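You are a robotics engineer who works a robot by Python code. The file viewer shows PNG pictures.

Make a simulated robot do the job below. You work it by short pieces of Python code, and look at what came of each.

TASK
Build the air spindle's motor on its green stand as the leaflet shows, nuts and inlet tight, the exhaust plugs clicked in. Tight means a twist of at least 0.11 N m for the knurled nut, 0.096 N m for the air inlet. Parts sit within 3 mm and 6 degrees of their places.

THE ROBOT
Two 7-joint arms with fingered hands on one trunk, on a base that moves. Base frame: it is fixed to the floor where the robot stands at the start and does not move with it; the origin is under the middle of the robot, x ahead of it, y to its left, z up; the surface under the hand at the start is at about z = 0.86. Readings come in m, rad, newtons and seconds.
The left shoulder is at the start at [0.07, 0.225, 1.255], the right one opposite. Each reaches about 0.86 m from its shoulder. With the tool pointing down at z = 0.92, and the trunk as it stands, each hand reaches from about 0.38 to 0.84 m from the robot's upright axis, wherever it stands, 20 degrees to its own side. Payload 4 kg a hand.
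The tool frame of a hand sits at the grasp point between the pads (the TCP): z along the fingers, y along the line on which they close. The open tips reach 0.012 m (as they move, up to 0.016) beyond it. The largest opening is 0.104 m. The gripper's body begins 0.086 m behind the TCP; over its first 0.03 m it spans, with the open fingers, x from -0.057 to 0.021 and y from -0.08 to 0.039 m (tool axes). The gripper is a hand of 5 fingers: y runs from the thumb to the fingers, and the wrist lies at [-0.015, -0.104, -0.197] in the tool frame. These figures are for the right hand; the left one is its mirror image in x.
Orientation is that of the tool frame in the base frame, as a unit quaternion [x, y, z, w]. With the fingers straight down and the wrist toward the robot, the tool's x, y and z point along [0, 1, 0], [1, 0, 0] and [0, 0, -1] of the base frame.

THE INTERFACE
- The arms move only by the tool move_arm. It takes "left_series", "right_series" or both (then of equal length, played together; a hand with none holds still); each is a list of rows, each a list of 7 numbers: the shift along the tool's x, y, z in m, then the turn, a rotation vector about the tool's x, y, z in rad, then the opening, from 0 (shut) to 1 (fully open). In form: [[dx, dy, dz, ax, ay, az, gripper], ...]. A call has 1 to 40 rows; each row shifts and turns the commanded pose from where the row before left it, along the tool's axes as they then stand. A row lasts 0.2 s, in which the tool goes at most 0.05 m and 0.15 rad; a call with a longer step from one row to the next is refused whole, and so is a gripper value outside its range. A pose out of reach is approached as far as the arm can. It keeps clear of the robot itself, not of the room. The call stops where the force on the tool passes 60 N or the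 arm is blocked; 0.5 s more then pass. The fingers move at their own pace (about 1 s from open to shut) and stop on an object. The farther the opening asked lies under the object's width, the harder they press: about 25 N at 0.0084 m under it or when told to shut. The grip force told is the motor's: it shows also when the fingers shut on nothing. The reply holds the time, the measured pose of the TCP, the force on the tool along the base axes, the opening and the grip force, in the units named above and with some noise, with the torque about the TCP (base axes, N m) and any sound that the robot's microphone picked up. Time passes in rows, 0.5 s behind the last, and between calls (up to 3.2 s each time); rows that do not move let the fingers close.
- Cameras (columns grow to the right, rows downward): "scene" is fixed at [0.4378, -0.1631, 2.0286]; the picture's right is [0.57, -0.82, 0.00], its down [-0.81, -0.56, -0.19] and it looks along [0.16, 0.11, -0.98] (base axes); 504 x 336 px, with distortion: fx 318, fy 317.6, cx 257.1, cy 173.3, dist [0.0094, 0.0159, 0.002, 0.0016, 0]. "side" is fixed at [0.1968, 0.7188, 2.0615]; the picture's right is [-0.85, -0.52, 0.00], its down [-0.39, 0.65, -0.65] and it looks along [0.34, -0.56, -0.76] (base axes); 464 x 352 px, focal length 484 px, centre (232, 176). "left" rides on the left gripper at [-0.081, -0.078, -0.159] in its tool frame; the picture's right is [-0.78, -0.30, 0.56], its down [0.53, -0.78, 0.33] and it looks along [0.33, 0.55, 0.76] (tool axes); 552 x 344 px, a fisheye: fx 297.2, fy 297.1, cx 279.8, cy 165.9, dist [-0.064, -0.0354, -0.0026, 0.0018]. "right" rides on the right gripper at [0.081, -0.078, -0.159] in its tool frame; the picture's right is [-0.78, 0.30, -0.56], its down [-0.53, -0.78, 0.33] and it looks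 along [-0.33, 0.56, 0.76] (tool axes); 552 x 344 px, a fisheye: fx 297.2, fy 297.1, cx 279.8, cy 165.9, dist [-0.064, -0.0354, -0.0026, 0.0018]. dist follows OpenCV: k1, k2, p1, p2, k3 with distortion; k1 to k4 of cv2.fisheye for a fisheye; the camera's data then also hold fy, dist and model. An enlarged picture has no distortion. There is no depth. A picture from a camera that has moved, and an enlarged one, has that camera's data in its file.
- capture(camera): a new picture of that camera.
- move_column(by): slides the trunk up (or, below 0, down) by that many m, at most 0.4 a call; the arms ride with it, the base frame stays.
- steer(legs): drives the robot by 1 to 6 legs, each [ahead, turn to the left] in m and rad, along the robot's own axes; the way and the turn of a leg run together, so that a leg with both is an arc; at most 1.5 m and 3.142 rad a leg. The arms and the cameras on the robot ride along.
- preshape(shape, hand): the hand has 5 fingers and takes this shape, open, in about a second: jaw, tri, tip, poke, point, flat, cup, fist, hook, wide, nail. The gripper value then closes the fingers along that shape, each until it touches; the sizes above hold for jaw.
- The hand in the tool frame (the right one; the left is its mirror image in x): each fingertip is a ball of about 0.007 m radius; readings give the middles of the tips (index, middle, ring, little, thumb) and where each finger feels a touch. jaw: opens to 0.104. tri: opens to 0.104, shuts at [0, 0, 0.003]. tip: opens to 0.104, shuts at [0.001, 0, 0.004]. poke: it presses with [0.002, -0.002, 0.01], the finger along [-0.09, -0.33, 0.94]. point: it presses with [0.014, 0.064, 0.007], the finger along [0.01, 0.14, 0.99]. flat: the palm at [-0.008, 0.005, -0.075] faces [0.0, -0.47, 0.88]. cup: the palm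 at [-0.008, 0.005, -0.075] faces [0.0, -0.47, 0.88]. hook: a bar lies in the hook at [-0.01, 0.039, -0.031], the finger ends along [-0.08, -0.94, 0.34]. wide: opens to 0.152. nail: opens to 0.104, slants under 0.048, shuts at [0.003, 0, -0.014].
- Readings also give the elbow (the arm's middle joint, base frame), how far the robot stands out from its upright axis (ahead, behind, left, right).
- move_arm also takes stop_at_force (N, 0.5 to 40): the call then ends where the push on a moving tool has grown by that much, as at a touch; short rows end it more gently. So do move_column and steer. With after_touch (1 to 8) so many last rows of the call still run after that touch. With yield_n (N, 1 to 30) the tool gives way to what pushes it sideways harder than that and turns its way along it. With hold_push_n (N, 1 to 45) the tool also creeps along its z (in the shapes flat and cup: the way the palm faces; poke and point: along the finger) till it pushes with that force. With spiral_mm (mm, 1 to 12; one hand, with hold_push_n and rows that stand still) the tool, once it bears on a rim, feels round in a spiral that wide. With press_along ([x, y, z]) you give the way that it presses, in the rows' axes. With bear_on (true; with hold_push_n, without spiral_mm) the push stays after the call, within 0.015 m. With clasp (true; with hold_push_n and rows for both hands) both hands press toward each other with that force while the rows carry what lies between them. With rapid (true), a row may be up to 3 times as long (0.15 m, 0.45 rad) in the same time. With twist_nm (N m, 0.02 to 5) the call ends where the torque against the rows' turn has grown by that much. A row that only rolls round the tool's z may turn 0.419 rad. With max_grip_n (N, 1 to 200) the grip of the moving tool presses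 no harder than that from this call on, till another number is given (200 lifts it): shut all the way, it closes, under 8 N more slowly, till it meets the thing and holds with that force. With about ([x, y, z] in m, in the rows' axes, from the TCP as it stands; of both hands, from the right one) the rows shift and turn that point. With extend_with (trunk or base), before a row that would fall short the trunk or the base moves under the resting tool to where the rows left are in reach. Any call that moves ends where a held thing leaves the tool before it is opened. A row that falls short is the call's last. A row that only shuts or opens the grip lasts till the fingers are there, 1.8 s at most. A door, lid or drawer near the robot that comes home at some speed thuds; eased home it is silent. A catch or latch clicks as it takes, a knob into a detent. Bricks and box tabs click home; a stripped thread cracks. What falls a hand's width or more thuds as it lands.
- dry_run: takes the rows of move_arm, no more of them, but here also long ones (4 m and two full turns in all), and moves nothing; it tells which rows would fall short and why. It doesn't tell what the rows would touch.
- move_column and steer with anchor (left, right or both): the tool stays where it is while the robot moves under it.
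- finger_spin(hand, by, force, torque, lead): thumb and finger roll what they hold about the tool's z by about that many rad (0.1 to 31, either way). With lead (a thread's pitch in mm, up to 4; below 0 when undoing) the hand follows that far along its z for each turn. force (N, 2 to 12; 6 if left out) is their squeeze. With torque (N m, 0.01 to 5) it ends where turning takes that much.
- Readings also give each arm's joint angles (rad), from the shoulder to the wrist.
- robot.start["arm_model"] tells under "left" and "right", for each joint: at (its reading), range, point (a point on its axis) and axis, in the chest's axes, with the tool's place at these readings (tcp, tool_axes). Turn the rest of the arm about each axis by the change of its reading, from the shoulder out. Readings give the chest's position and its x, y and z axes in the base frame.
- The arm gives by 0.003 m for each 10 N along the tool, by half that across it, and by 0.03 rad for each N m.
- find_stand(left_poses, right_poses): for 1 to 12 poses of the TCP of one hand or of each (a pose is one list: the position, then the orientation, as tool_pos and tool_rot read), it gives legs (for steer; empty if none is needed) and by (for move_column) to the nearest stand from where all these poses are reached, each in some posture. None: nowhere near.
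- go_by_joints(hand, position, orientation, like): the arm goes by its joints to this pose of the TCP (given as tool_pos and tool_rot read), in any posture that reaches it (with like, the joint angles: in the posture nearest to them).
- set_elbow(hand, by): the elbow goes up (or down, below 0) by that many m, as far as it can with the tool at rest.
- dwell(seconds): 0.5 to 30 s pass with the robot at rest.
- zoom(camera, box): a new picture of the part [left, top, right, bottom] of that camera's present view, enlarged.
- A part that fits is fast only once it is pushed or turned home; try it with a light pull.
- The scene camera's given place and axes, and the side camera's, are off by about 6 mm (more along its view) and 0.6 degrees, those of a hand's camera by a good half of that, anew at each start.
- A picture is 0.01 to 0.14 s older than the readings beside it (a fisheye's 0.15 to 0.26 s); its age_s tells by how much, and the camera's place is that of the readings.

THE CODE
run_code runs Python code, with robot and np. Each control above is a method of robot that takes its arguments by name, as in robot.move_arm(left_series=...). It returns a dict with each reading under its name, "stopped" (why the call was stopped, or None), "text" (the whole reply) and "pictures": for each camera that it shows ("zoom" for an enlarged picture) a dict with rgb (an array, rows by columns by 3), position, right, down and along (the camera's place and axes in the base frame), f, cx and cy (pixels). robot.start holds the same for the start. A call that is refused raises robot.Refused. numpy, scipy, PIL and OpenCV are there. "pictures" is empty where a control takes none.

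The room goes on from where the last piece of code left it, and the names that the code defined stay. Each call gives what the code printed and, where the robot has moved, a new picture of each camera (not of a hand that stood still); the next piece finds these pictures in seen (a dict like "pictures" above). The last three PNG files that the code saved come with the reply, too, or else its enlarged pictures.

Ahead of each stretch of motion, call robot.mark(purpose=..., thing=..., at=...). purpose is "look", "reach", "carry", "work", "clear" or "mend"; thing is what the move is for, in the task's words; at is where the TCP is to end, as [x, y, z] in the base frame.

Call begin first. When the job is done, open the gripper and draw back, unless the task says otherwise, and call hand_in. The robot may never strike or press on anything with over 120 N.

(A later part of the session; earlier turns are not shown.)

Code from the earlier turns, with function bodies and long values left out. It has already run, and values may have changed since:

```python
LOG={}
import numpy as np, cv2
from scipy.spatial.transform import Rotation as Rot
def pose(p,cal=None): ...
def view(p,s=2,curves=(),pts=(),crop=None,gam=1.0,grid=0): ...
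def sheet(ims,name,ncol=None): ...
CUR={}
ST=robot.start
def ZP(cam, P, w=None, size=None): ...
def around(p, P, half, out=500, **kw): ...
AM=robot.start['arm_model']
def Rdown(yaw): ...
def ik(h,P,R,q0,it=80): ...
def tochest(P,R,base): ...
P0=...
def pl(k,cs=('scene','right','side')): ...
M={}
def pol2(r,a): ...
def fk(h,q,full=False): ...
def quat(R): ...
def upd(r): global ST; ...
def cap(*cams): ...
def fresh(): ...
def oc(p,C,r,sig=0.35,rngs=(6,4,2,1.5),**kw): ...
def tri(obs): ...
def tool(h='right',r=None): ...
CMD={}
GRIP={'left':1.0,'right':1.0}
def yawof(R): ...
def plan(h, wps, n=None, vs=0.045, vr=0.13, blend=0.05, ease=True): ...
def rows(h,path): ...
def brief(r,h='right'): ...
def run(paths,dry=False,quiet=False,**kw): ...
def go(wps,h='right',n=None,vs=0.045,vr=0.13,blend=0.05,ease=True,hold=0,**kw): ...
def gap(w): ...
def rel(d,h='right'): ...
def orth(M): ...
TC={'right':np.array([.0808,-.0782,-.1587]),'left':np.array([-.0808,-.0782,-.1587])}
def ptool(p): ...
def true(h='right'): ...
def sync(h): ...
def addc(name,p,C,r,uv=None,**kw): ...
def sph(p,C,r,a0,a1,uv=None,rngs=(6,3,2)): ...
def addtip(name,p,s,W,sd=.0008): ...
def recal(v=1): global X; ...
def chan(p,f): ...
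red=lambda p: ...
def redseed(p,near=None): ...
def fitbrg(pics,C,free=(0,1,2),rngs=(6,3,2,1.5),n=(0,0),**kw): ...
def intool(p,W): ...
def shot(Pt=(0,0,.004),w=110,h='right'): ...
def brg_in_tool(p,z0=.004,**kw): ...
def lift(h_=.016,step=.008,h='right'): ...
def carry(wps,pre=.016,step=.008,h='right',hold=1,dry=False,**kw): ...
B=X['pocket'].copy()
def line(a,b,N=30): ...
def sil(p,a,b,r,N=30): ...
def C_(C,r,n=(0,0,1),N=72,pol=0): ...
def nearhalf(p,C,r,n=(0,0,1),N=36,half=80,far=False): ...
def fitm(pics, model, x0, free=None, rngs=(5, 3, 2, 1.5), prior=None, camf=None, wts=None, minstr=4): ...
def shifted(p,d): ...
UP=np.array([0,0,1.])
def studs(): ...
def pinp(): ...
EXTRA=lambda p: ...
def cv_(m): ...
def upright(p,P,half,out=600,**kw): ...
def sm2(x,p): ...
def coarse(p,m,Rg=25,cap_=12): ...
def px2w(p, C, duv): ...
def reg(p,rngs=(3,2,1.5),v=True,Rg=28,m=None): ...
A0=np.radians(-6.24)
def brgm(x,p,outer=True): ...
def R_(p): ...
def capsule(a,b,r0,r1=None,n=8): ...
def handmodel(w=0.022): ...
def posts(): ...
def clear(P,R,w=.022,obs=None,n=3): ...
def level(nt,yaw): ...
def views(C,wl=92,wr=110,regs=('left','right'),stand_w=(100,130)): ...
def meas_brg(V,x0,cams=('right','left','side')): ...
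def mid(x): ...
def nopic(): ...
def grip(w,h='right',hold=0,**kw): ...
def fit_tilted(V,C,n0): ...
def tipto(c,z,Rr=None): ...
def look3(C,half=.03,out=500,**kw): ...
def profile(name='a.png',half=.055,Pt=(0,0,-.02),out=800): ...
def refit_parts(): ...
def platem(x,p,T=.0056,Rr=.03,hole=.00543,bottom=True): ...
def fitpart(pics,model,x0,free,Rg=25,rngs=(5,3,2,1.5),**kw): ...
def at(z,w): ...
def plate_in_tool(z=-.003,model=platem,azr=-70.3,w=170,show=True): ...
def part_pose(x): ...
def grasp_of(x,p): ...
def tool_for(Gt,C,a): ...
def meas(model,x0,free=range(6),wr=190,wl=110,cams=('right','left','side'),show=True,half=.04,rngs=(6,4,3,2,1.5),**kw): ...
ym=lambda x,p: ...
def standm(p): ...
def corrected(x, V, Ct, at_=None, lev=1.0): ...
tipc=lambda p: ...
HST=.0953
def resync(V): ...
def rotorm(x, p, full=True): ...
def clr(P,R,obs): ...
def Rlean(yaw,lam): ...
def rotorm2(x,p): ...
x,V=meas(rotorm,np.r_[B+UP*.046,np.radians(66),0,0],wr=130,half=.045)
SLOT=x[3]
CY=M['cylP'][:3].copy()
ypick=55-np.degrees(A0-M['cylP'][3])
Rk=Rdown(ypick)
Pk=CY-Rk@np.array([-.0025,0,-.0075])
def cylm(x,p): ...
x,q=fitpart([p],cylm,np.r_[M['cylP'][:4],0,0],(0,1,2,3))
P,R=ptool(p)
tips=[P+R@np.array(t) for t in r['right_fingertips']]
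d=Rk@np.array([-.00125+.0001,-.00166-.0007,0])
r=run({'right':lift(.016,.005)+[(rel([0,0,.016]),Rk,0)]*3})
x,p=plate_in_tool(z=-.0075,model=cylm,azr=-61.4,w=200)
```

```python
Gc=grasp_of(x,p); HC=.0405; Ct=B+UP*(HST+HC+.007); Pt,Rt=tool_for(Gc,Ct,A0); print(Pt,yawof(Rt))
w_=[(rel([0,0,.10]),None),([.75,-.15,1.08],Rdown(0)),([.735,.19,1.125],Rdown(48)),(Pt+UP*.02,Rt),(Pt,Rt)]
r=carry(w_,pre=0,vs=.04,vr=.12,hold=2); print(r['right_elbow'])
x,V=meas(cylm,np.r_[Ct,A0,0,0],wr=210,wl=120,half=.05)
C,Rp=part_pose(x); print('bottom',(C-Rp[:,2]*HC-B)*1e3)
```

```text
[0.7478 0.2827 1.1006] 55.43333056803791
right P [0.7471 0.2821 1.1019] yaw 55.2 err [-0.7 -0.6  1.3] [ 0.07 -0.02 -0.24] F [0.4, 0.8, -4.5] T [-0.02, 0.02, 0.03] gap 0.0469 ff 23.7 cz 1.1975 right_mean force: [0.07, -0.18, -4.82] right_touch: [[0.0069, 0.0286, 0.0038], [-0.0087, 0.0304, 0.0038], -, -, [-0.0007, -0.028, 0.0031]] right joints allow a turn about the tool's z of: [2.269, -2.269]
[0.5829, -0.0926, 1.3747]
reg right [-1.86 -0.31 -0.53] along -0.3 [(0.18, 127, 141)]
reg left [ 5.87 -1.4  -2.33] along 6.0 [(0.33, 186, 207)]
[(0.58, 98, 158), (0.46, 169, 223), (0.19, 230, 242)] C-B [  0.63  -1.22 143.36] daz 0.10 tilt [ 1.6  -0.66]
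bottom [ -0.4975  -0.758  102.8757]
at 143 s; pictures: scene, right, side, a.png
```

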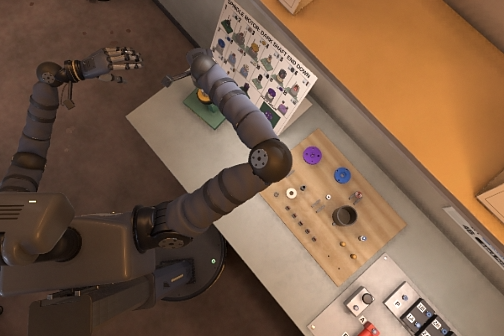

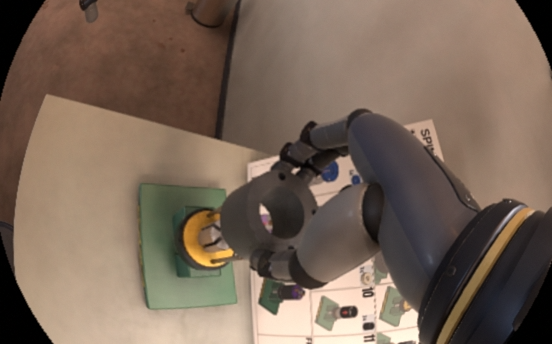

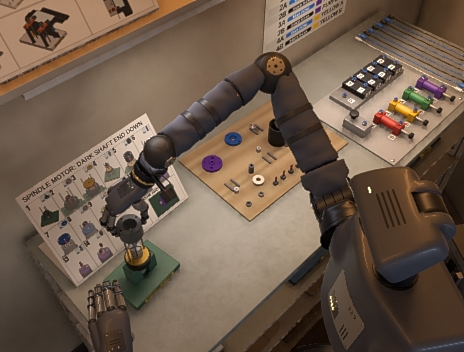

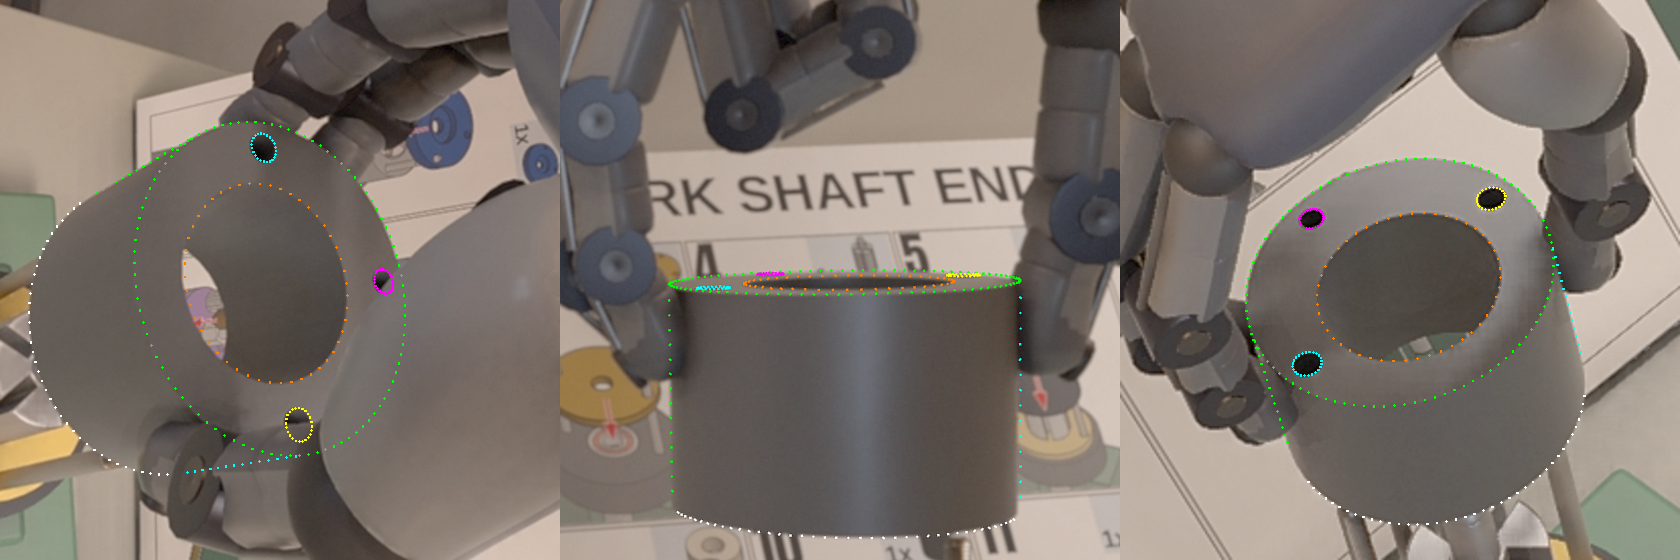

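```python
def joint(model,x0,V,free=range(6),cams=('right','left','side'),rngs=(3,2,1.5)):
    n=len(x0); pics=[V[c] for c in cams]
    for c in('right','left'):
        q=dict(LOG['reg'+c]); q['stand']=1; pics.append(q)
    def camf(x,p): return shifted(p,x[n:n+3]) if p['cam']=='right' else shifted(p,x[n+3:n+6]) if p['cam']=='left' else p
    xx,q=fitm(pics,lambda x,p:standm(p) if p.get('stand') else model(x[:n],p),np.r_[x0,np.zeros(6)],free=list(free)+list(range(n,n+6)),rngs=rngs,camf=camf,prior=lambda x:x[n:]/.002*.5)
    V=dict(V); V['right']=camf(xx,V['right']); V['left']=camf(xx,V['left'])
    return xx[:n],V,q,xx[n:]
def meas(model,x0,free=range(6),wr=190,wl=110,cams=('right','left','side'),show=True,half=.04,rngs=(6,4,3,2),out=520,**kw):
    V=views(np.array(x0[:3]),wr=wr,wl=wl); pp=[V[c] for c in cams]
    x,q=fitpart(pp,model,x0,free,rngs=rngs,**kw); x,V,q,d=joint(model,x,V,free,cams)
    print([a[0] for a in q],np.round(d*1e3,1),'C-B',np.round((x[:3]-B)*1e3,2),'daz %.2f'%((np.degrees(x[3]-A0)+180)%360-180),'tilt',np.round(np.degrees(x[4:6]),2))
    if show: sheet([around(V['right'],x[:3],half,out,curves=cv_(model(x,V['right'])),gam=.6),upright(V['left'],x[:3],half,out,curves=cv_(model(x,V['left'])),gam=.55),around(V['side'],x[:3],half*1.1,out,curves=cv_(model(x,V['side'])),gam=.55)],'a.png')
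    else: nopic()
    return x,V
_reg=reg
def reg(p,**kw): kw.setdefault('v',False); return _reg(p,**kw)
x,V,q,d=joint(cylm,x,V); print(q,d*1e3,(x[:3]-B)*1e3,np.degrees(x[3]-A0),np.degrees(x[4:6]))
resync(V); Ct=B+UP*(HST+HC+.003)
r=go([corrected(x,V,Ct,A0)],n=2,hold=2)
x,V=meas(cylm,np.r_[Ct,A0,0,0],wr=210,wl=120,show=False)
C,Rp=part_pose(x); print('bottom',(C-Rp[:,2]*HC-B)*1e3)
```

```text
[(0.13, 156, 172), (0.51, 175, 232), (0.1, 237, 245), (0.23, 123, 144), (0.33, 184, 204)] [-0.1133 -0.0113  0.8171 -0.4256  0.3184  0.3229] [  0.525   -1.0996 143.6758] 0.13581806562183324 [ 1.4122 -0.6388]
right P [0.7469 0.2829 1.0979] yaw 55.2 err [ 0.4 -0.5  0.6] [0.11 0.32 0.08] F [0.1, -0.2, -4.6] T [0.01, 0.02, 0.04] gap 0.0469 ff 23.5 cz 1.1975 right_mean force: [0.13, 0.51, -4.93] right_touch: [[0.0062, 0.0282, 0.0037], [-0.009, 0.0305, 0.0047], -, -, [-0.001, -0.0277, 0.0033]] right joints allow a turn about the tool's z of: [2.269, -2.443]
[0.2, 0.32, 0.14, 0.28, 0.34] [-0.1 -0.   0.9 -0.9  0.6  0.7] C-B [  0.17   0.16 137.38] daz 0.28 tilt [ 0.44 -0.24]
bottom [-0.1422  0.3258 96.8772]
at 144 s; pictures: scene, right, side, a.png
```

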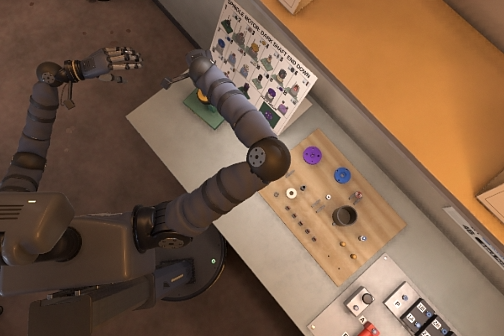

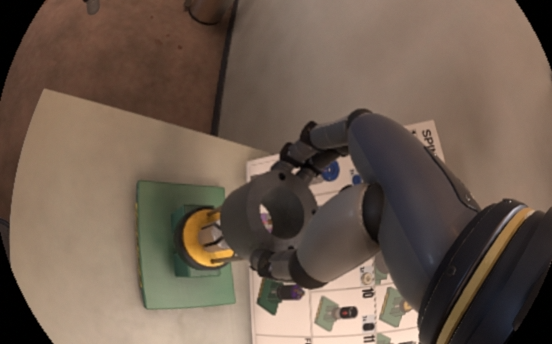

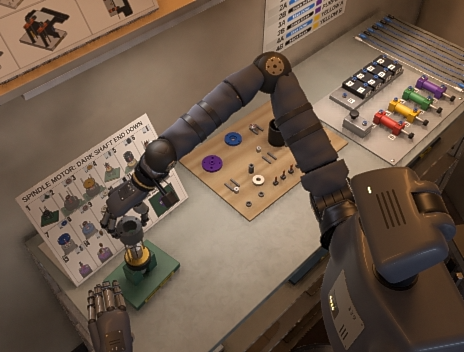

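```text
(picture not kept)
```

```python
resync(V)
Pc,Rc=corrected(x,V,np.r_[B[:2],x[2]-.0005],A0); z0=x[2]-.0005-B[2]
r=go([(Pc,Rc),(Pc-UP*.008,Rc)],vs=.002,blend=.0002,ease=False,stop_at_force=6)
if not r['stopped']: r=go([(Pc-UP*(z0-.0455+.003),Rc)],vs=.005,ease=False,stop_at_force=7,hold=1)
zz=max(.0455,z0+CMD['right'][0][2]-Pc[2]); print(zz)
x,V=meas(cylm,np.r_[B+UP*zz,A0,0,0],wr=210,wl=120,half=.045)
```

```text
right P [0.7464 0.2826 1.0878] yaw 55.3 err [ 0.1 -0.8  0.3] [ 0.18 -0.04  0.39] F [0.3, 0.5, -5.1] T [0.03, 0.02, 0.02] gap 0.0469 ff 23.6 cz 1.1975 right_touch: [[0.0073, 0.0283, 0.0034], [-0.009, 0.0302, 0.0041], -, -, [-0.0006, -0.0286, 0.003]] right joints allow a turn about the tool's z of: [2.269, -2.443]
right P [0.7477 0.282  1.0064] yaw 55.1 err [0. 0. 0.] [ 0.14 -0.15  0.17] F [0.1, 1.4, -2.6] T [-0.04, 0.02, -0.03] gap 0.0471 ff 24.3 cz 1.1987 right_touch: [[0.0076, 0.0296, 0.0033], [-0.0072, 0.0307, 0.004], -, -, [0.0002, -0.0287, 0.0028]] right joints allow a turn about the tool's z of: [2.094, 0.0] stopped in row 19 (right hand): the force on the tool changed by as much as was asked; the commanded pose now lies on the row's line, as far along as the tool got
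0.0477454373498396
[0.21, 0.2, 0.22, 0.36, 0.41] [-0.2 -0.1  0.6 -0.7  0.4  0.5] C-B [ 0.29 -0.47 45.6 ] daz 0.29 tilt [ 0.1 -0.1]
at 150 s; pictures: scene, right, side, a.png
```

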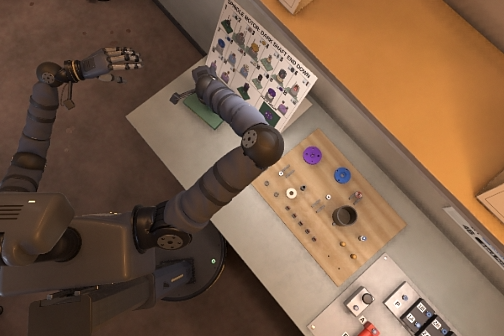

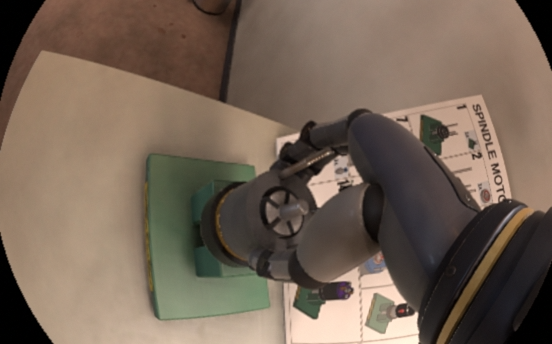

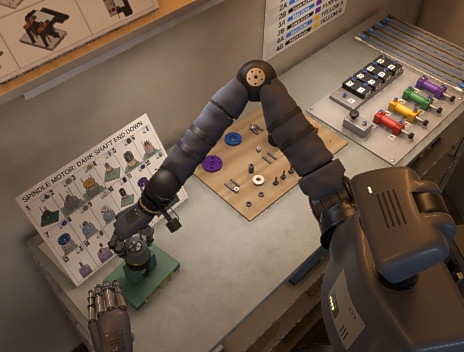

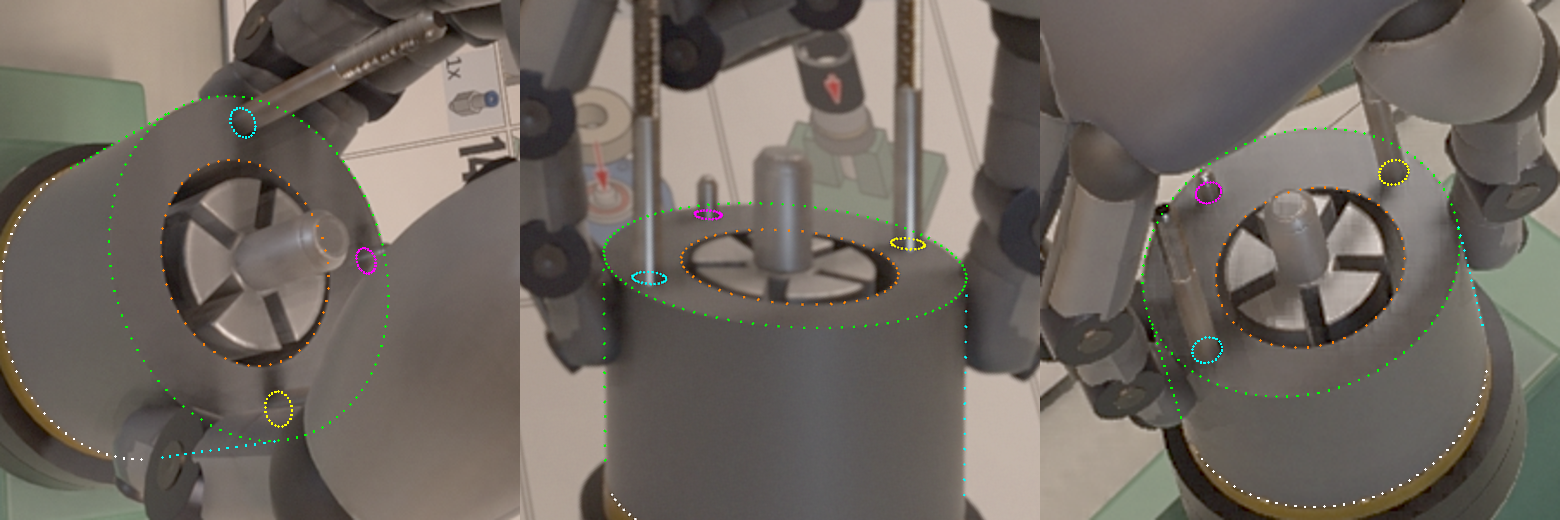

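```python
resync(V); LEVEL=.046
EXTRA=lambda p:sil(p,B+UP*.008,B+UP*.042,.03,14)+[C_(B+UP*.0456,.03,N=72)]
robot.mark(purpose='clear',thing='grey cylinder',at=list(rel([0,0,.08])))
Pn,Rn=CMD['right']
r=run({'right':[(Pn-UP*.001,Rn,0.0)]+[(Pn-UP*.001,Rn,gap(.072))]*3},max_grip_n=8)
r=go([(Pn+UP*.085,None)],vs=.03,hold=1)
def rotop(x,p): return rotorm(x[:6],p,False)+[C_(x[:3]+UP*.0198,.003,N=16)]+sil(p,x[:3]+UP*.004,x[:3]+UP*.016,.005,8)
x,V=meas(rotop,np.r_[B+UP*.045,SLOT,0,0],free=(0,1,2,3),wr=100,wl=92,half=.025,Rg=4,rngs=(3,2)); SLOT=x[3]; print(np.degrees(SLOT))
def vanem(x,p,dims=None,lo=.012):
    # x: top centre, azimuth of the width axis, tilt
    n=np.r_[x[4:6],1.];n/=np.linalg.norm(n); C=x[:3]; u=pol2(1,x[3]);u=u-n*(u@n);u/=np.linalg.norm(u);v=np.cross(n,u)
    W,T,L=x[6:9] if len(x)>6 else VANE; t,_=pose(p); d=t-C; su,sv=np.sign(d@u),np.sign(d@v); Ls=L-lo
    cn=lambda a,b,z:C+a*u*W/2+b*v*T/2-n*z
    o=[(line(cn(su,-sv,.002),cn(su,-sv,Ls),14),False,0),(line(cn(-su,sv,.002),cn(-su,sv,Ls),14),False,0),
       (line(cn(-.75,-sv,0),cn(.75,-sv,0),7),False,0),(line(cn(-su,-.4,0),cn(-su,.4,0),3),False,0)]
    if not p.get('red'): o+=[(line(cn(-.75,sv,0),cn(.75,sv,0),7),False,0),(line(cn(su,sv,.002),cn(su,sv,Ls),8),False,0)]
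    if lo<=0: o+=[(line(cn(-.75,sv,L),cn(.75,sv,L),7),False,0),(line(cn(su,-.4,L),cn(su,.4,L),3),False,0)]
    return o
VANE=np.array([.0085,.003,.039]); VP=[]
for i in range(5):
    pp=pl('v%d'%i); C=P0['v%d'%i]+UP*.015+[-.0015,-.0008,-.001]
    xx,q=fitpart(pp,vanem,np.r_[C,np.radians(75),0,0,VANE],(0,1,2,3,4,5,6,7),Rg=8,rngs=(3,2,1.5)); VP.append(xx); print(q,xx[:3],np.degrees(xx[3:6]),xx[6:]*1e3)
sheet([around(p,xx[:3]-UP*.012,.022,400,curves=cv_(vanem(xx,p)),gam=.8) for p in pp],'b.png')
```

```text
right P [0.7476 0.2832 1.0035] yaw 55.1 err [0.3 0.5 0.3] [ 0.24 -0.13 -0.  ] F [-0.1, 0.7, 0.2] T [0.0, -0.01, -0.04] gap 0.0755 ff 0.0 cz 1.1988 right_mean force: [0.07, 0.29, 0.11] right joints allow a turn about the tool's z of: [2.094, 0.0]
right P [0.7469 0.2818 1.0897] yaw 55.1 err [-0.4 -0.9  0.5] [ 0.24 -0.13 -0.  ] F [-0.4, 0.0, -0.1] T [0.03, -0.01, 0.02] gap 0.0755 ff 0.0 cz 1.1988 right joints allow a turn about the tool's z of: [2.269, -2.443]
[0.4, 0.37, 0.17, 0.36, 0.34] [ 0.  -0.   0.1  0.1 -0.1 -0. ] C-B [-0.06 -0.63 45.09] daz 72.19 tilt [0. 0.]
65.9549466717537
[(0.36, 39, 43), (0.17, 35, 37), (0.46, 16, 22)] [ 0.587  -0.1931  0.9074] [61.7746 -1.5834 -1.1923] [10.9114  2.0329 39.    ]
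[(0.21, 30, 32), (0.09, 46, 52), (0.14, 49, 50)] [ 0.579  -0.2272  0.9077] [75.1437  0.0347 -0.094 ] [ 8.3855  2.6158 39.    ]
[(0.68, 21, 39), (0.37, 17, 20), (0.13, 50, 51)] [ 0.5694 -0.261   0.9088] [79.3956  0.8354 -1.1043] [ 9.2192  2.6242 39.    ]
[(0.44, 27, 40), (0.47, 19, 25), (0.2, 46, 51)] [ 0.5603 -0.2966  0.9076] [79.6827  0.9266 -1.5084] [ 9.5899  2.5293 39.    ]
[(0.17, 37, 43), (0.24, 43, 53), (0.15, 49, 51)] [ 0.551  -0.3315  0.9074] [76.2042  0.6396 -0.0305] [ 8.7485  2.5687 39.    ]
at 154 s; pictures: scene, right, side, a.png, b.png
```

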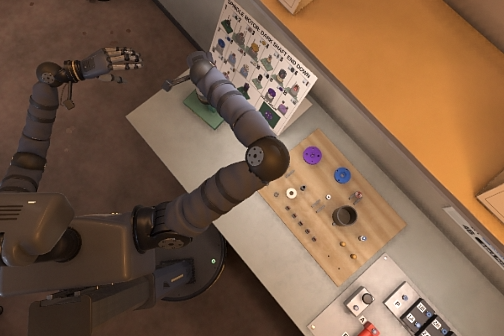

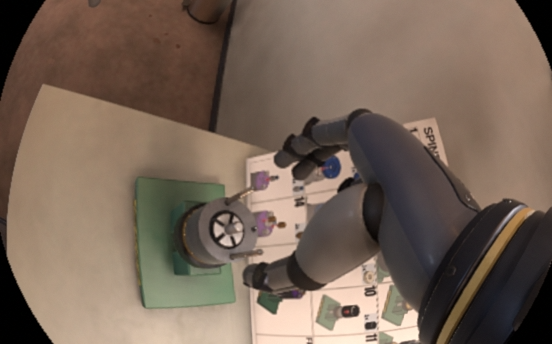

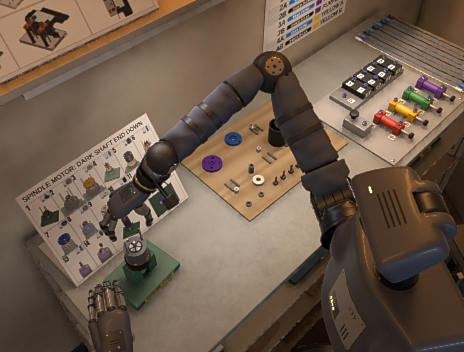

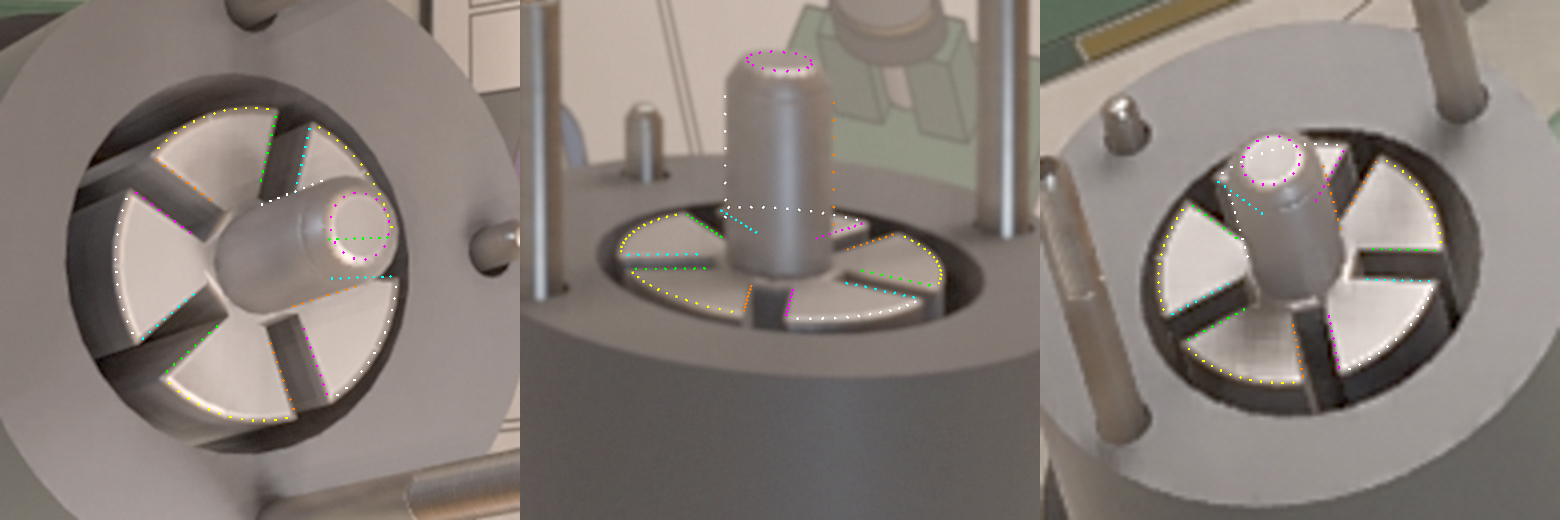

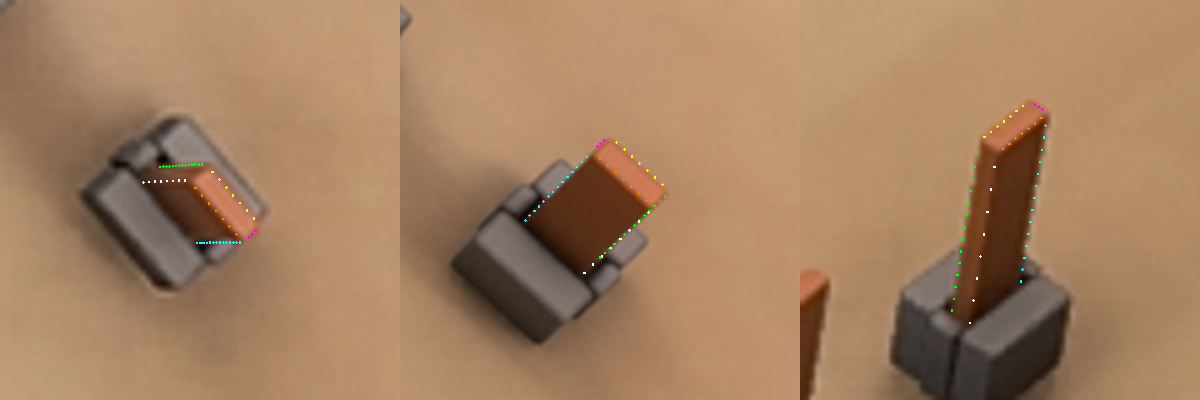

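```python
resync(V); VANE=np.array([.0085,.0028,.039]); VAZ=75.3
VC=[np.array([.5879,-.1926,.9076])+i*np.array([-.00922,-.0347,0]) for i in range(5)]
Rv=Rdown(VAZ-90)
def pathto(i): return [(rel([-.02,-.04,.005]),None,gap(.05)),([.64,-.02,1.03],Rdown(15)),(VC[i]+UP*.075,Rv),(VC[i]+UP*.04,Rv)]
def longrows(h,poses): return rows(h,[(np.array(p,float),r_,0.5) for p,r_ in poses])
for i in(0,4):
    ps_=[([.64,-.02,1.03],Rdown(15)),(VC[i]+UP*.075,Rv),(VC[i],Rv),(VC[i]+UP*.06,Rv),([.66,0.05,1.08],Rdown(-14)),(B+UP*.14,Rdown(-24)),(B+UP*.07,Rdown(-24)),(B+UP*.07,Rdown(12))]
    print(robot.dry_run(right_series=longrows('right',ps_))['text'].split('\nright fingertips')[0])
nopic()
```

```text
right hand would fall short: row 1, 2, 3, 4, 5, 6 (row 1: joint 4 at its end (1 is at the shoulder); short by 0.011 m and 0.035 rad; another posture of the arm reaches the last pose; with extend_with the robot looks for a place from which the rows are in reach)
right hand would fall short: row 2, 3, 4, 5, 6 (row 2: joint 2, 4 at its end (1 is at the shoulder); short by 0.261 m and 0.419 rad; another posture of the arm reaches the last pose; with extend_with the robot looks for a place from which the rows are in reach)
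at 154 s; pictures: scene, side, a.png
```

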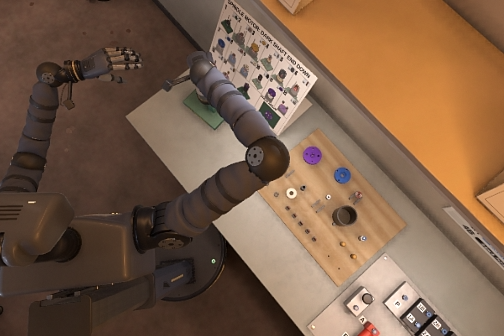

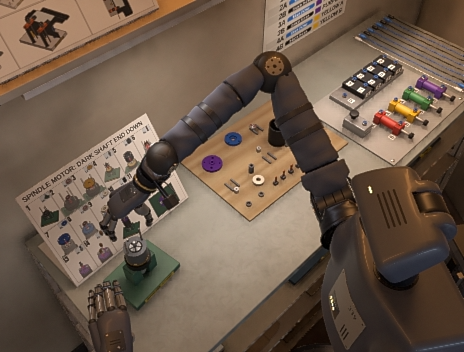

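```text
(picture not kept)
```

```python
def dry(poses): 
    t=robot.dry_run(right_series=longrows('right',poses))['text']; return t.split('\nright fingertips')[0][:230]
print(ST['right_joint angles'],ST['right_elbow'])
for i in range(5):
    ps_=[([.73,.1,1.05],Rdown(25)),([.70,-.1,1.0],Rdown(0)),(VC[i]+[.04,0,.07],Rv),(VC[i]+UP*.04,Rv),(VC[i],Rv),(VC[i]+[0,0,.05],Rv),([.70,-.1,1.02],Rdown(-14)),([.73,.15,1.1],Rdown(-14)),(B+UP*.14,Rdown(-24)),(B+UP*.07,Rdown(-24)),(B+UP*.07,Rdown(12))]
    print(i,dry(ps_))
def bestik(P,R,base,n=14,seed=0):
    rs=np.random.RandomState(seed); rg=np.array(AM['right']['range']); Pc,Rc=tochest(P,R,base); o=[]
    for k in range(n):
        q,e,m=ik('right',Pc,Rc,rg[:,0]+(rg[:,1]-rg[:,0])*rs.uniform(.15,.85,7),60)
        if e<.002: o.append((round(m,2),np.round(q,2)))
    return sorted(o,key=lambda a:-a[0])[:2]
for hd in(41.5,30,20):
    base=(.1343,.1604,np.radians(hd),1.197); print(hd)
    for P,R in[(VC[0],Rv),(VC[0]+UP*.05,Rv),(VC[4],Rv),(B+UP*.07,Rdown(-24))]: print('  ',bestik(P,R,base))
nopic()
```

```text
[-0.428, 2.238, 0.335, 1.922, 1.772, -0.616, 0.475] [0.5794, -0.0844, 1.3811]
0 every row is in reach
1 every row is in reach
2 every row is in reach
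3 every row is in reach
4 every row is in reach
41.5
   [(np.float64(0.15), array([-0.18,  0.1 ,  1.64,  2.37, -2.59,  1.85,  2.85])), (np.float64(0.15), array([-0.33,  2.33, -1.58,  2.37,  2.3 ,  0.9 ,  0.33]))]
   [(np.float64(0.1), array([-0.73,  0.23,  1.56,  2.41,  0.89, -1.65,  0.22])), (np.float64(0.1), array([ 1.99,  0.62,  1.67,  2.41, -0.97, -1.44, -2.22]))]
   [(np.float64(0.54), array([ 2.05,  1.11,  1.61,  1.98, -1.03, -1.45, -2.28])), (np.float64(0.54), array([ 2.06,  1.11,  1.6 ,  1.98, -1.04, -1.44, -2.28]))]
   [(np.float64(0.29), array([ 1.98,  0.85, -1.99,  1.85, -1.9 ,  1.72, -1.06])), (np.float64(0.28), array([ 1.97,  0.85, -1.98,  1.85, -1.91,  1.72, -1.06]))]
30
   [(np.float64(0.11), array([ 0.74,  2.28, -1.64,  2.4 ,  0.29, -0.59,  1.87])), (np.float64(0.11), array([-0.39,  2.42, -1.18,  2.4 ,  2.55,  0.75,  0.11]))]
   [(np.float64(0.07), array([ 0.71,  2.43, -1.49,  2.45,  0.57, -0.52,  1.67])), (np.float64(0.07), array([ 1.12,  2.43, -1.62,  2.45, -2.32,  0.74, -1.89]))]
   [(np.float64(0.44), array([-0.61,  0.31,  1.5 ,  2.07,  0.91, -1.53, -0.16])), (np.float64(0.44), array([ 1.87,  0.78,  1.83,  2.07, -0.97, -1.42, -2.25]))]
   [(np.float64(0.4), array([ 1.95,  0.52, -1.99,  1.65, -1.85,  1.61, -1.12])), (np.float64(0.39), array([ 1.94,  0.53, -1.97,  1.65, -1.85,  1.62, -1.12]))]
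20
   [(np.float64(0.13), array([ 0.56,  2.06, -1.28,  2.39,  0.45, -0.72,  1.77])), (np.float64(0.13), array([ 1.08,  2.03, -1.63,  2.39, -2.55,  0.85, -1.68]))]
   [(np.float64(0.08), array([ 0.64,  2.18, -1.19,  2.43,  0.72, -0.71,  1.56])), (np.float64(0.08), array([ 1.02,  2.12, -1.41,  2.43, -2.32,  0.87, -1.81]))]
   [(np.float64(0.4), array([-0.55,  0.45,  1.23,  2.11,  0.85, -1.5 , -0.03])), (np.float64(0.4), array([ 1.66,  0.44,  1.91,  2.11, -0.85, -1.5 , -2.09]))]
   [(np.float64(0.46), array([ 1.91,  0.26, -1.95,  1.46, -1.82,  1.55, -1.2 ])), (np.float64(0.45), array([ 1.9 ,  0.27, -1.94,  1.46, -1.83,  1.56, -1.2 ]))]
at 154 s; pictures: scene, side, a.png
```

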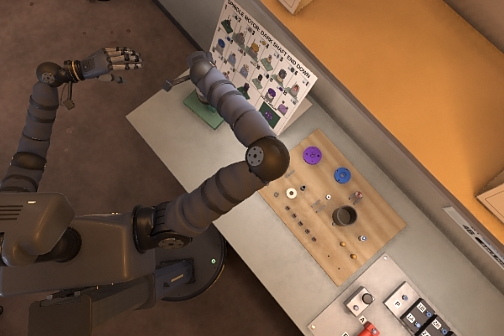

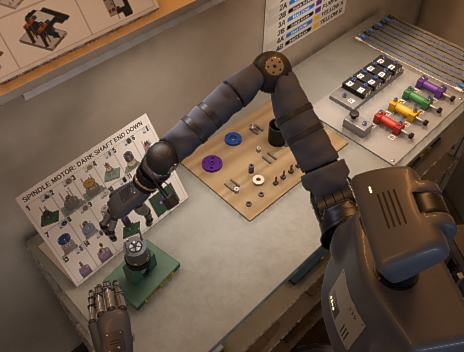

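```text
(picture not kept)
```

```python
def settle(t=.5):
    r=upd(robot.dwell(seconds=t)); return r
def vane_hover(i,first=False):
    robot.mark(purpose='reach',thing='vane',at=list(VC[i]))
    w_=[([.73,.1,1.055],Rdown(25) if first else Rdown(0),gap(.05) if first else gap(.014)),([.69,-.1,1.0],Rdown(0) if first else Rv),(VC[i]+[.03,0.01,.07],Rv),(VC[i]+UP*(.045 if first else .018),Rv)]
    return w_
r=go(vane_hover(4,True),blend=.04); print(r['right_elbow'])
r=upd(robot.preshape(shape='tip',hand='right')); GRIP['right']=1.0
r=run({'right':[(VC[4]+UP*dz,Rv,gap(.014)) for dz in(.043,.038,.032,.026,.022,.019,.018,.018,.018,.018)]}); print(r['right_fingertips'])
def vane_look(i,show=True):
    fresh(); p=ZP('right',VC[i],w=92); x0=np.r_[VC[i],np.radians(VAZ),0,0]
    x,q=fitpart([p],vanem,x0,(0,1,3),rngs=(3,2,1.5)); t=intool(p,x[:3]); print(q,'in tool',t*1e3,'az',np.degrees(x[3]))
    P,R=ptool(p); tips=[P+R@np.array(t_) for t_ in ST['right_fingertips']]
    if show: view(p,1,curves=cv_(vanem(x,p)),pts=[tips[0],tips[4]],gam=.7).save('a.png')
    return t
t=vane_look(4)
```

```text
right P [ 0.6599 -0.1647  0.9913] yaw -4.5 err [108.9 166.7  38.7] [ 0.09  0.07 10.24] F [-0.1, -0.5, -0.1] T [-0.01, -0.02, 0.02] gap 0.0503 ff 0.0 cz 1.1964 right hand out of reach, approached as far as the arm can: row 13 (row 13: joint 2 at its end (1 is at the shoulder); short by 0.04 m and 0.035 rad) right joints allow a turn about the tool's z of: [2.269, 0.0]
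[0.2819, -0.2721, 1.2931]
right P [ 0.6595 -0.1643  0.966 ] yaw -4.5 err [108.5 167.1  40.4] [ 0.09  0.07 10.24] F [-0.5, 0.2, -0.4] T [-0.01, 0.0, -0.01] gap 0.0123 ff 0.1 cz 1.1989 right_mean force: [-0.21, 0.08, 0.12] right joints allow a turn about the tool's z of: [2.094, -0.175]
[[0.0007, 0.0125, 0.0035], [-0.0086, -0.0036, -0.0467], [-0.0253, -0.0068, -0.0553], [-0.0358, -0.0088, -0.0616], [0.0, -0.0153, 0.0031]]
[(None, 0, 0)] in tool [-181.1881  -90.0305   56.2084] az 75.3
at 162 s; pictures: scene, right, side, a.png
```

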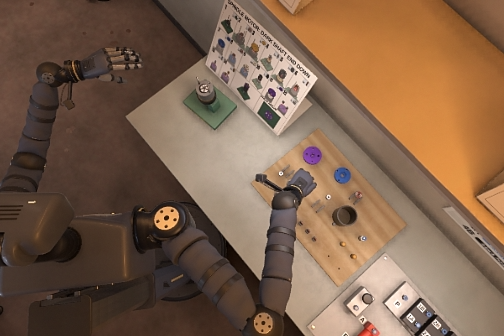

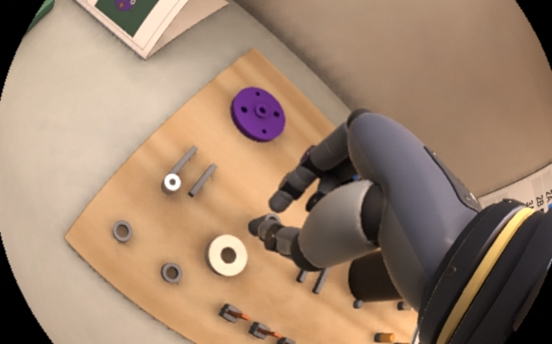

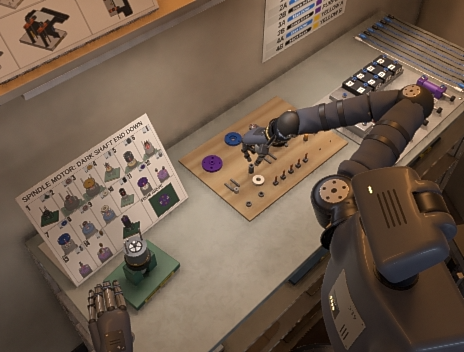

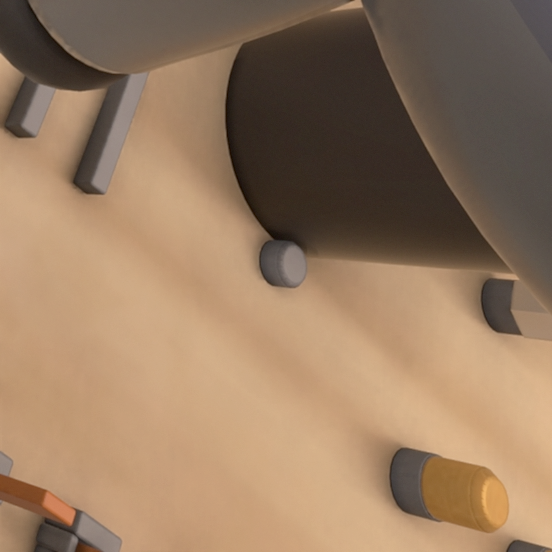

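```python
_run=run
def run(paths,dry=False,quiet=False,check=True,**kw):
    if dry: return _run(paths,dry=True)
    if check and max(np.linalg.norm(p[-1][0]-CMD[h][0])+Rot.from_matrix(p[-1][1]@CMD[h][1].T).magnitude()*.2 for h,p in paths.items())>.03:
        t=robot.dry_run(**{h+'_series':rows(h,p) for h,p in paths.items()})['text']
        if 'every row is in reach' not in t: raise RuntimeError('DRY: '+t[:300])
    r=_run(paths,quiet=quiet,**kw)
    if 'out of reach' in r['text']:
        for h in paths: sync(h)
        raise RuntimeError('fell short')
    return r
def drypath(wps,**kw):
    p=plan('right',wps,**kw); return len(p),robot.dry_run(right_series=rows('right',p[:40]))['text'].split('\nright fingertips')[0][:260]
sync('right'); print(CMD['right'][0],ST['right_joint angles'],ST['right_elbow'])
for w_ in([(VC[4]+[.05,0.03,.06],Rv),(VC[4]+UP*.018,Rv)],[([.66,-.26,.975],Rv),(VC[4]+UP*.05,Rv),(VC[4],Rv)],[(VC[0]+UP*.04,Rv),(VC[0],Rv)],[(VC[2]+UP*.04,Rv),(VC[2],Rv)]): print(drypath(w_))
nopic()
```

```text
[ 0.6597 -0.1651  0.9637] [1.26, 2.532, -1.669, 2.276, 1.093, -0.682, 0.838] [0.2822, -0.2829, 1.2753]
(7, 'right hand would fall short: row 3, 4, 5 (row 3: joint 2, 7 at its end (1 is at the shoulder); short by 0.011 m and 0.017 rad; another posture of the arm reaches the last pose; with extend_with the robot looks for a place from which the rows are in reach)')
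(8, 'right hand would fall short: row 4, 5, 6 (row 4: joint 2, 7 at its end (1 is at the shoulder); short by 0.012 m and 0.0 rad; another posture of the arm reaches the last pose; with extend_with the robot looks for a place from which the rows are in reach)')
(5, 'every row is in reach')
(6, 'right hand would fall short: row 4 (row 4: joint 2, 7 at its end (1 is at the shoulder); short by 0.04 m and 0.052 rad; another posture of the arm reaches the last pose; with extend_with the robot looks for a place from which the rows are in reach)')
at 162 s; pictures: scene, side, a.png
```

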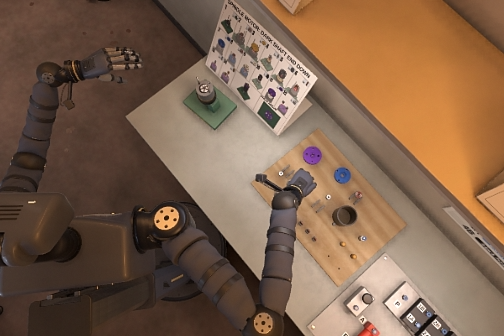

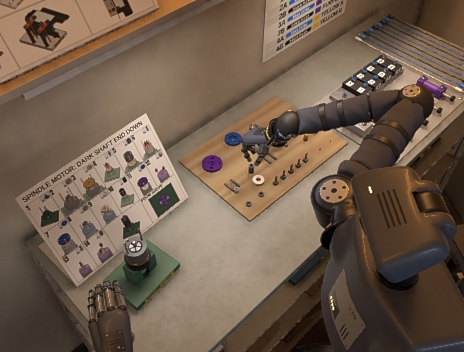

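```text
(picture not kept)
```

```python
robot.mark(purpose='reach',thing='vane',at=[0.535,-0.31,0.964])
r=upd(robot.steer(legs=[[0,-0.315]],anchor='left')); print(r['stopped'],r['robot x, y, heading'],r['left_tool_pos'],r['left_elbow'],r['right_tool_pos'],r['right_elbow'])
r=settle(); sync('right'); sync('left'); print(CMD['right'][0],yawof(CMD['right'][1]))
for w_ in([(VC[4]+UP*.04,Rv),(VC[4],Rv)],[(VC[2]+UP*.04,Rv),(VC[2],Rv)],[(VC[0]+UP*.05,Rv),(VC[0],Rv)],[(rel([0,0,.01]),Rv),([.67,-.1,1.02],Rv),([.73,.15,1.1],Rv),(B+UP*.14,Rdown(-24)),(B+UP*.07,Rdown(-24)),(B+UP*.07,Rdown(12))]): print(drypath(w_))
fresh(); DL=_reg(ZP('left',B+[0,0,.035],w=100)); nopic()
```

```text
None [0.1331, 0.1612, 0.411] [0.6283, 0.4669, 1.1033] [0.2178, 0.6326, 0.9939] [0.5351, -0.3102, 0.9649] [0.1411, -0.3061, 1.2742]
[ 0.5363 -0.309   0.9655] -22.391779385450914
(4, 'every row is in reach')
(5, 'every row is in reach')
(6, 'every row is in reach')
(23, 'every row is in reach')
reg left [ 4.56 -0.55 -2.46] along 4.6 [(0.34, 220, 255)]
at 166 s; pictures: scene, right, side, a.png
```

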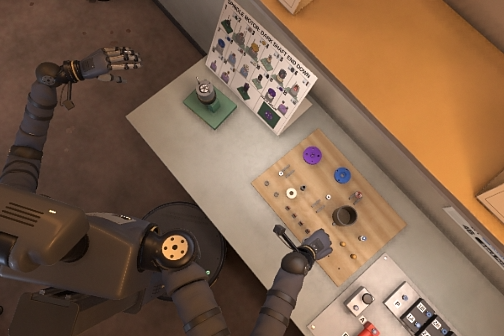

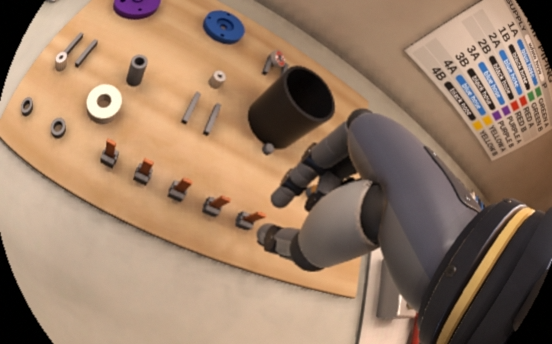

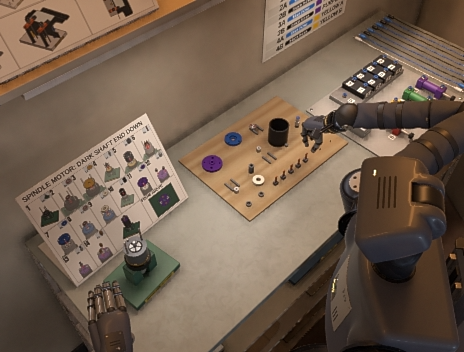

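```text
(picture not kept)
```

```python
r=go([(VC[4]+UP*.035,Rv),(VC[4]+UP*.016,Rv)],vs=.02,blend=.01,hold=2); print(r['right_fingertips'])
def orange(p): 
    q=chan(p,lambda r,g,b:500*(r-g)/(r+g+30)); q['red']=1; return q
def vane_look(i,show=True):
    fresh(); p=ZP('right',VC[i],w=92); x0=np.r_[VC[i],np.radians(VAZ),0,0]
    x,q=fitpart([orange(p)],vanem,x0,(0,1),rngs=(3,2,1.5)); x,q=fitm([p],vanem,x,free=(0,1,3),rngs=(2,1.5)); t=intool(p,x[:3]); print(q,'in tool',t*1e3,'az',np.degrees(x[3]))
    P,R=ptool(p); tips=[P+R@np.array(t_) for t_ in ST['right_fingertips']]
    if show: around(p,x[:3]+UP*.002,.025,600,curves=cv_(vanem(x,p)),pts=[tips[0],tips[4]],gam=.7).save('a.png')
    return t
t=vane_look(4)
```

```text
right P [ 0.5512 -0.332   0.9243] yaw -14.7 err [ 0.2 -0.6  0.7] [-0.16  0.02 -0.  ] F [-0.9, 0.8, -0.1] T [0.01, -0.04, -0.02] gap 0.0114 ff 0.1 cz 1.1956 right_mean force: [-0.21, -0.11, -0.07] right joints allow a turn about the tool's z of: [2.443, 0.0]
[[0.0011, 0.0139, 0.0042], [-0.0086, -0.0036, -0.0467], [-0.0253, -0.0068, -0.0553], [-0.0358, -0.0088, -0.0616], [0.0, -0.0153, 0.0031]]
[(0.32, 34, 41)] in tool [ 0.9468 -1.1918 14.0375] az 77.59821627230214
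at 167 s; pictures: scene, right, side, a.png
```

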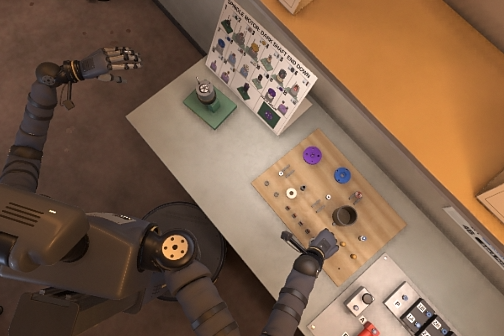

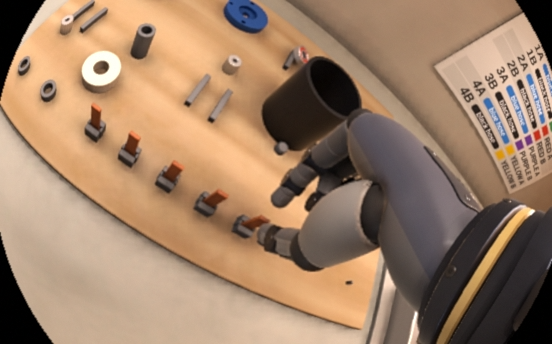

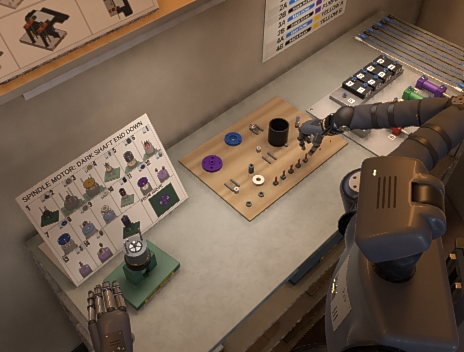

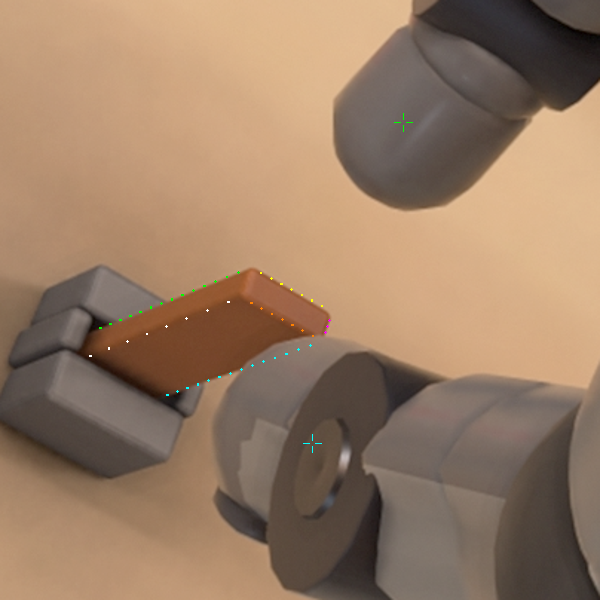

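```python
def vane_pick(i,t):
    Rr=CMD['right'][1]; zt=np.mean([t[2],CMD['right'][0][2]-VC[i][2],ST['right_tool_pos'][2]-VC[i][2]]); v=t-TC['right']; t2=TC['right']+v*(zt-TC['right'][2])/v[2]
    d=Rr@np.array([t2[0]-.0005,t2[1]+.0005,0]); print('corr',d*1e3)
    r=go([(rel(d+[0,0,-.004]),None),(rel(d+[0,0,-zt-.0003]),None)],vs=.008,blend=.001,quiet=True)
    r=grip(0,max_grip_n=5,hold=1); print(r['right_fingertips'][0],r['right_fingertips'][4])
    robot.mark(purpose='carry',thing='vane',at=list(B+UP*.074))
    return r
r=vane_pick(4,t)
r=run({'right':lift(.02,.005)+[(rel([0,0,.02]),Rv,0)]*2})
vm=lambda x,p:vanem(x,p,lo=0)
fresh(); P,R=ptool(CUR['right']); C=P+R@[.0005,-.0005,-.0003]; p=ZP('right',C-UP*.01,w=92); ps=ZP('side',C-UP*.015)
x,q=fitpart([orange(p),orange(ps)],vm,np.r_[C,np.radians(yawof(R)+90),0,0],range(6),rngs=(8,5,3,2)); print(q,intool(p,x[:3])*1e3,np.degrees(x[3:6]))
sheet([around(pp,C-UP*.015,.028,560,curves=cv_(vm(x,pp)),gam=.7) for pp in(p,ps)],'a.png')
```

```text
corr [-0.0718 -0.256   0.    ]
right P [ 0.5495 -0.3325  0.9085] yaw -14.7 err [-1.4 -0.8  0.8] [ 0.07 -0.09 -0.  ] F [-0.5, 0.1, -0.7] T [-0.03, -0.02, 0.03] gap 0.0 ff 5.1 cz 1.1955 right_mean force: [0.26, 0.17, 0.45] right_touch: [[0.0005, 0.0029, 0.0043], -, -, -, [0.0007, -0.0012, 0.0027]] right joints allow a turn about the tool's z of: [2.443, -0.175]
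[0.0006, 0.0074, 0.0041] [0.0009, -0.0077, 0.0029]
right P [ 0.5506 -0.3311  0.9284] yaw -14.7 err [-0.3  0.6  0.7] [-0.09 -0.07 -0.  ] F [0.5, 0.3, -0.3] T [-0.02, -0.01, 0.0] gap 0.0 ff 4.7 cz 1.1959 right_mean force: [0.12, 0.26, 0.19] right_touch: [[0.0003, 0.0032, 0.0043], -, -, -, [0.0013, -0.0002, 0.003]] right joints allow a turn about the tool's z of: [2.443, 0.0]
[(0.17, 23, 33), (0.44, 25, 37)] [ 3.7683 -2.2829 -3.8011] [84.7118  0.1558  2.1615]
at 171 s; pictures: scene, right, side, a.png
```

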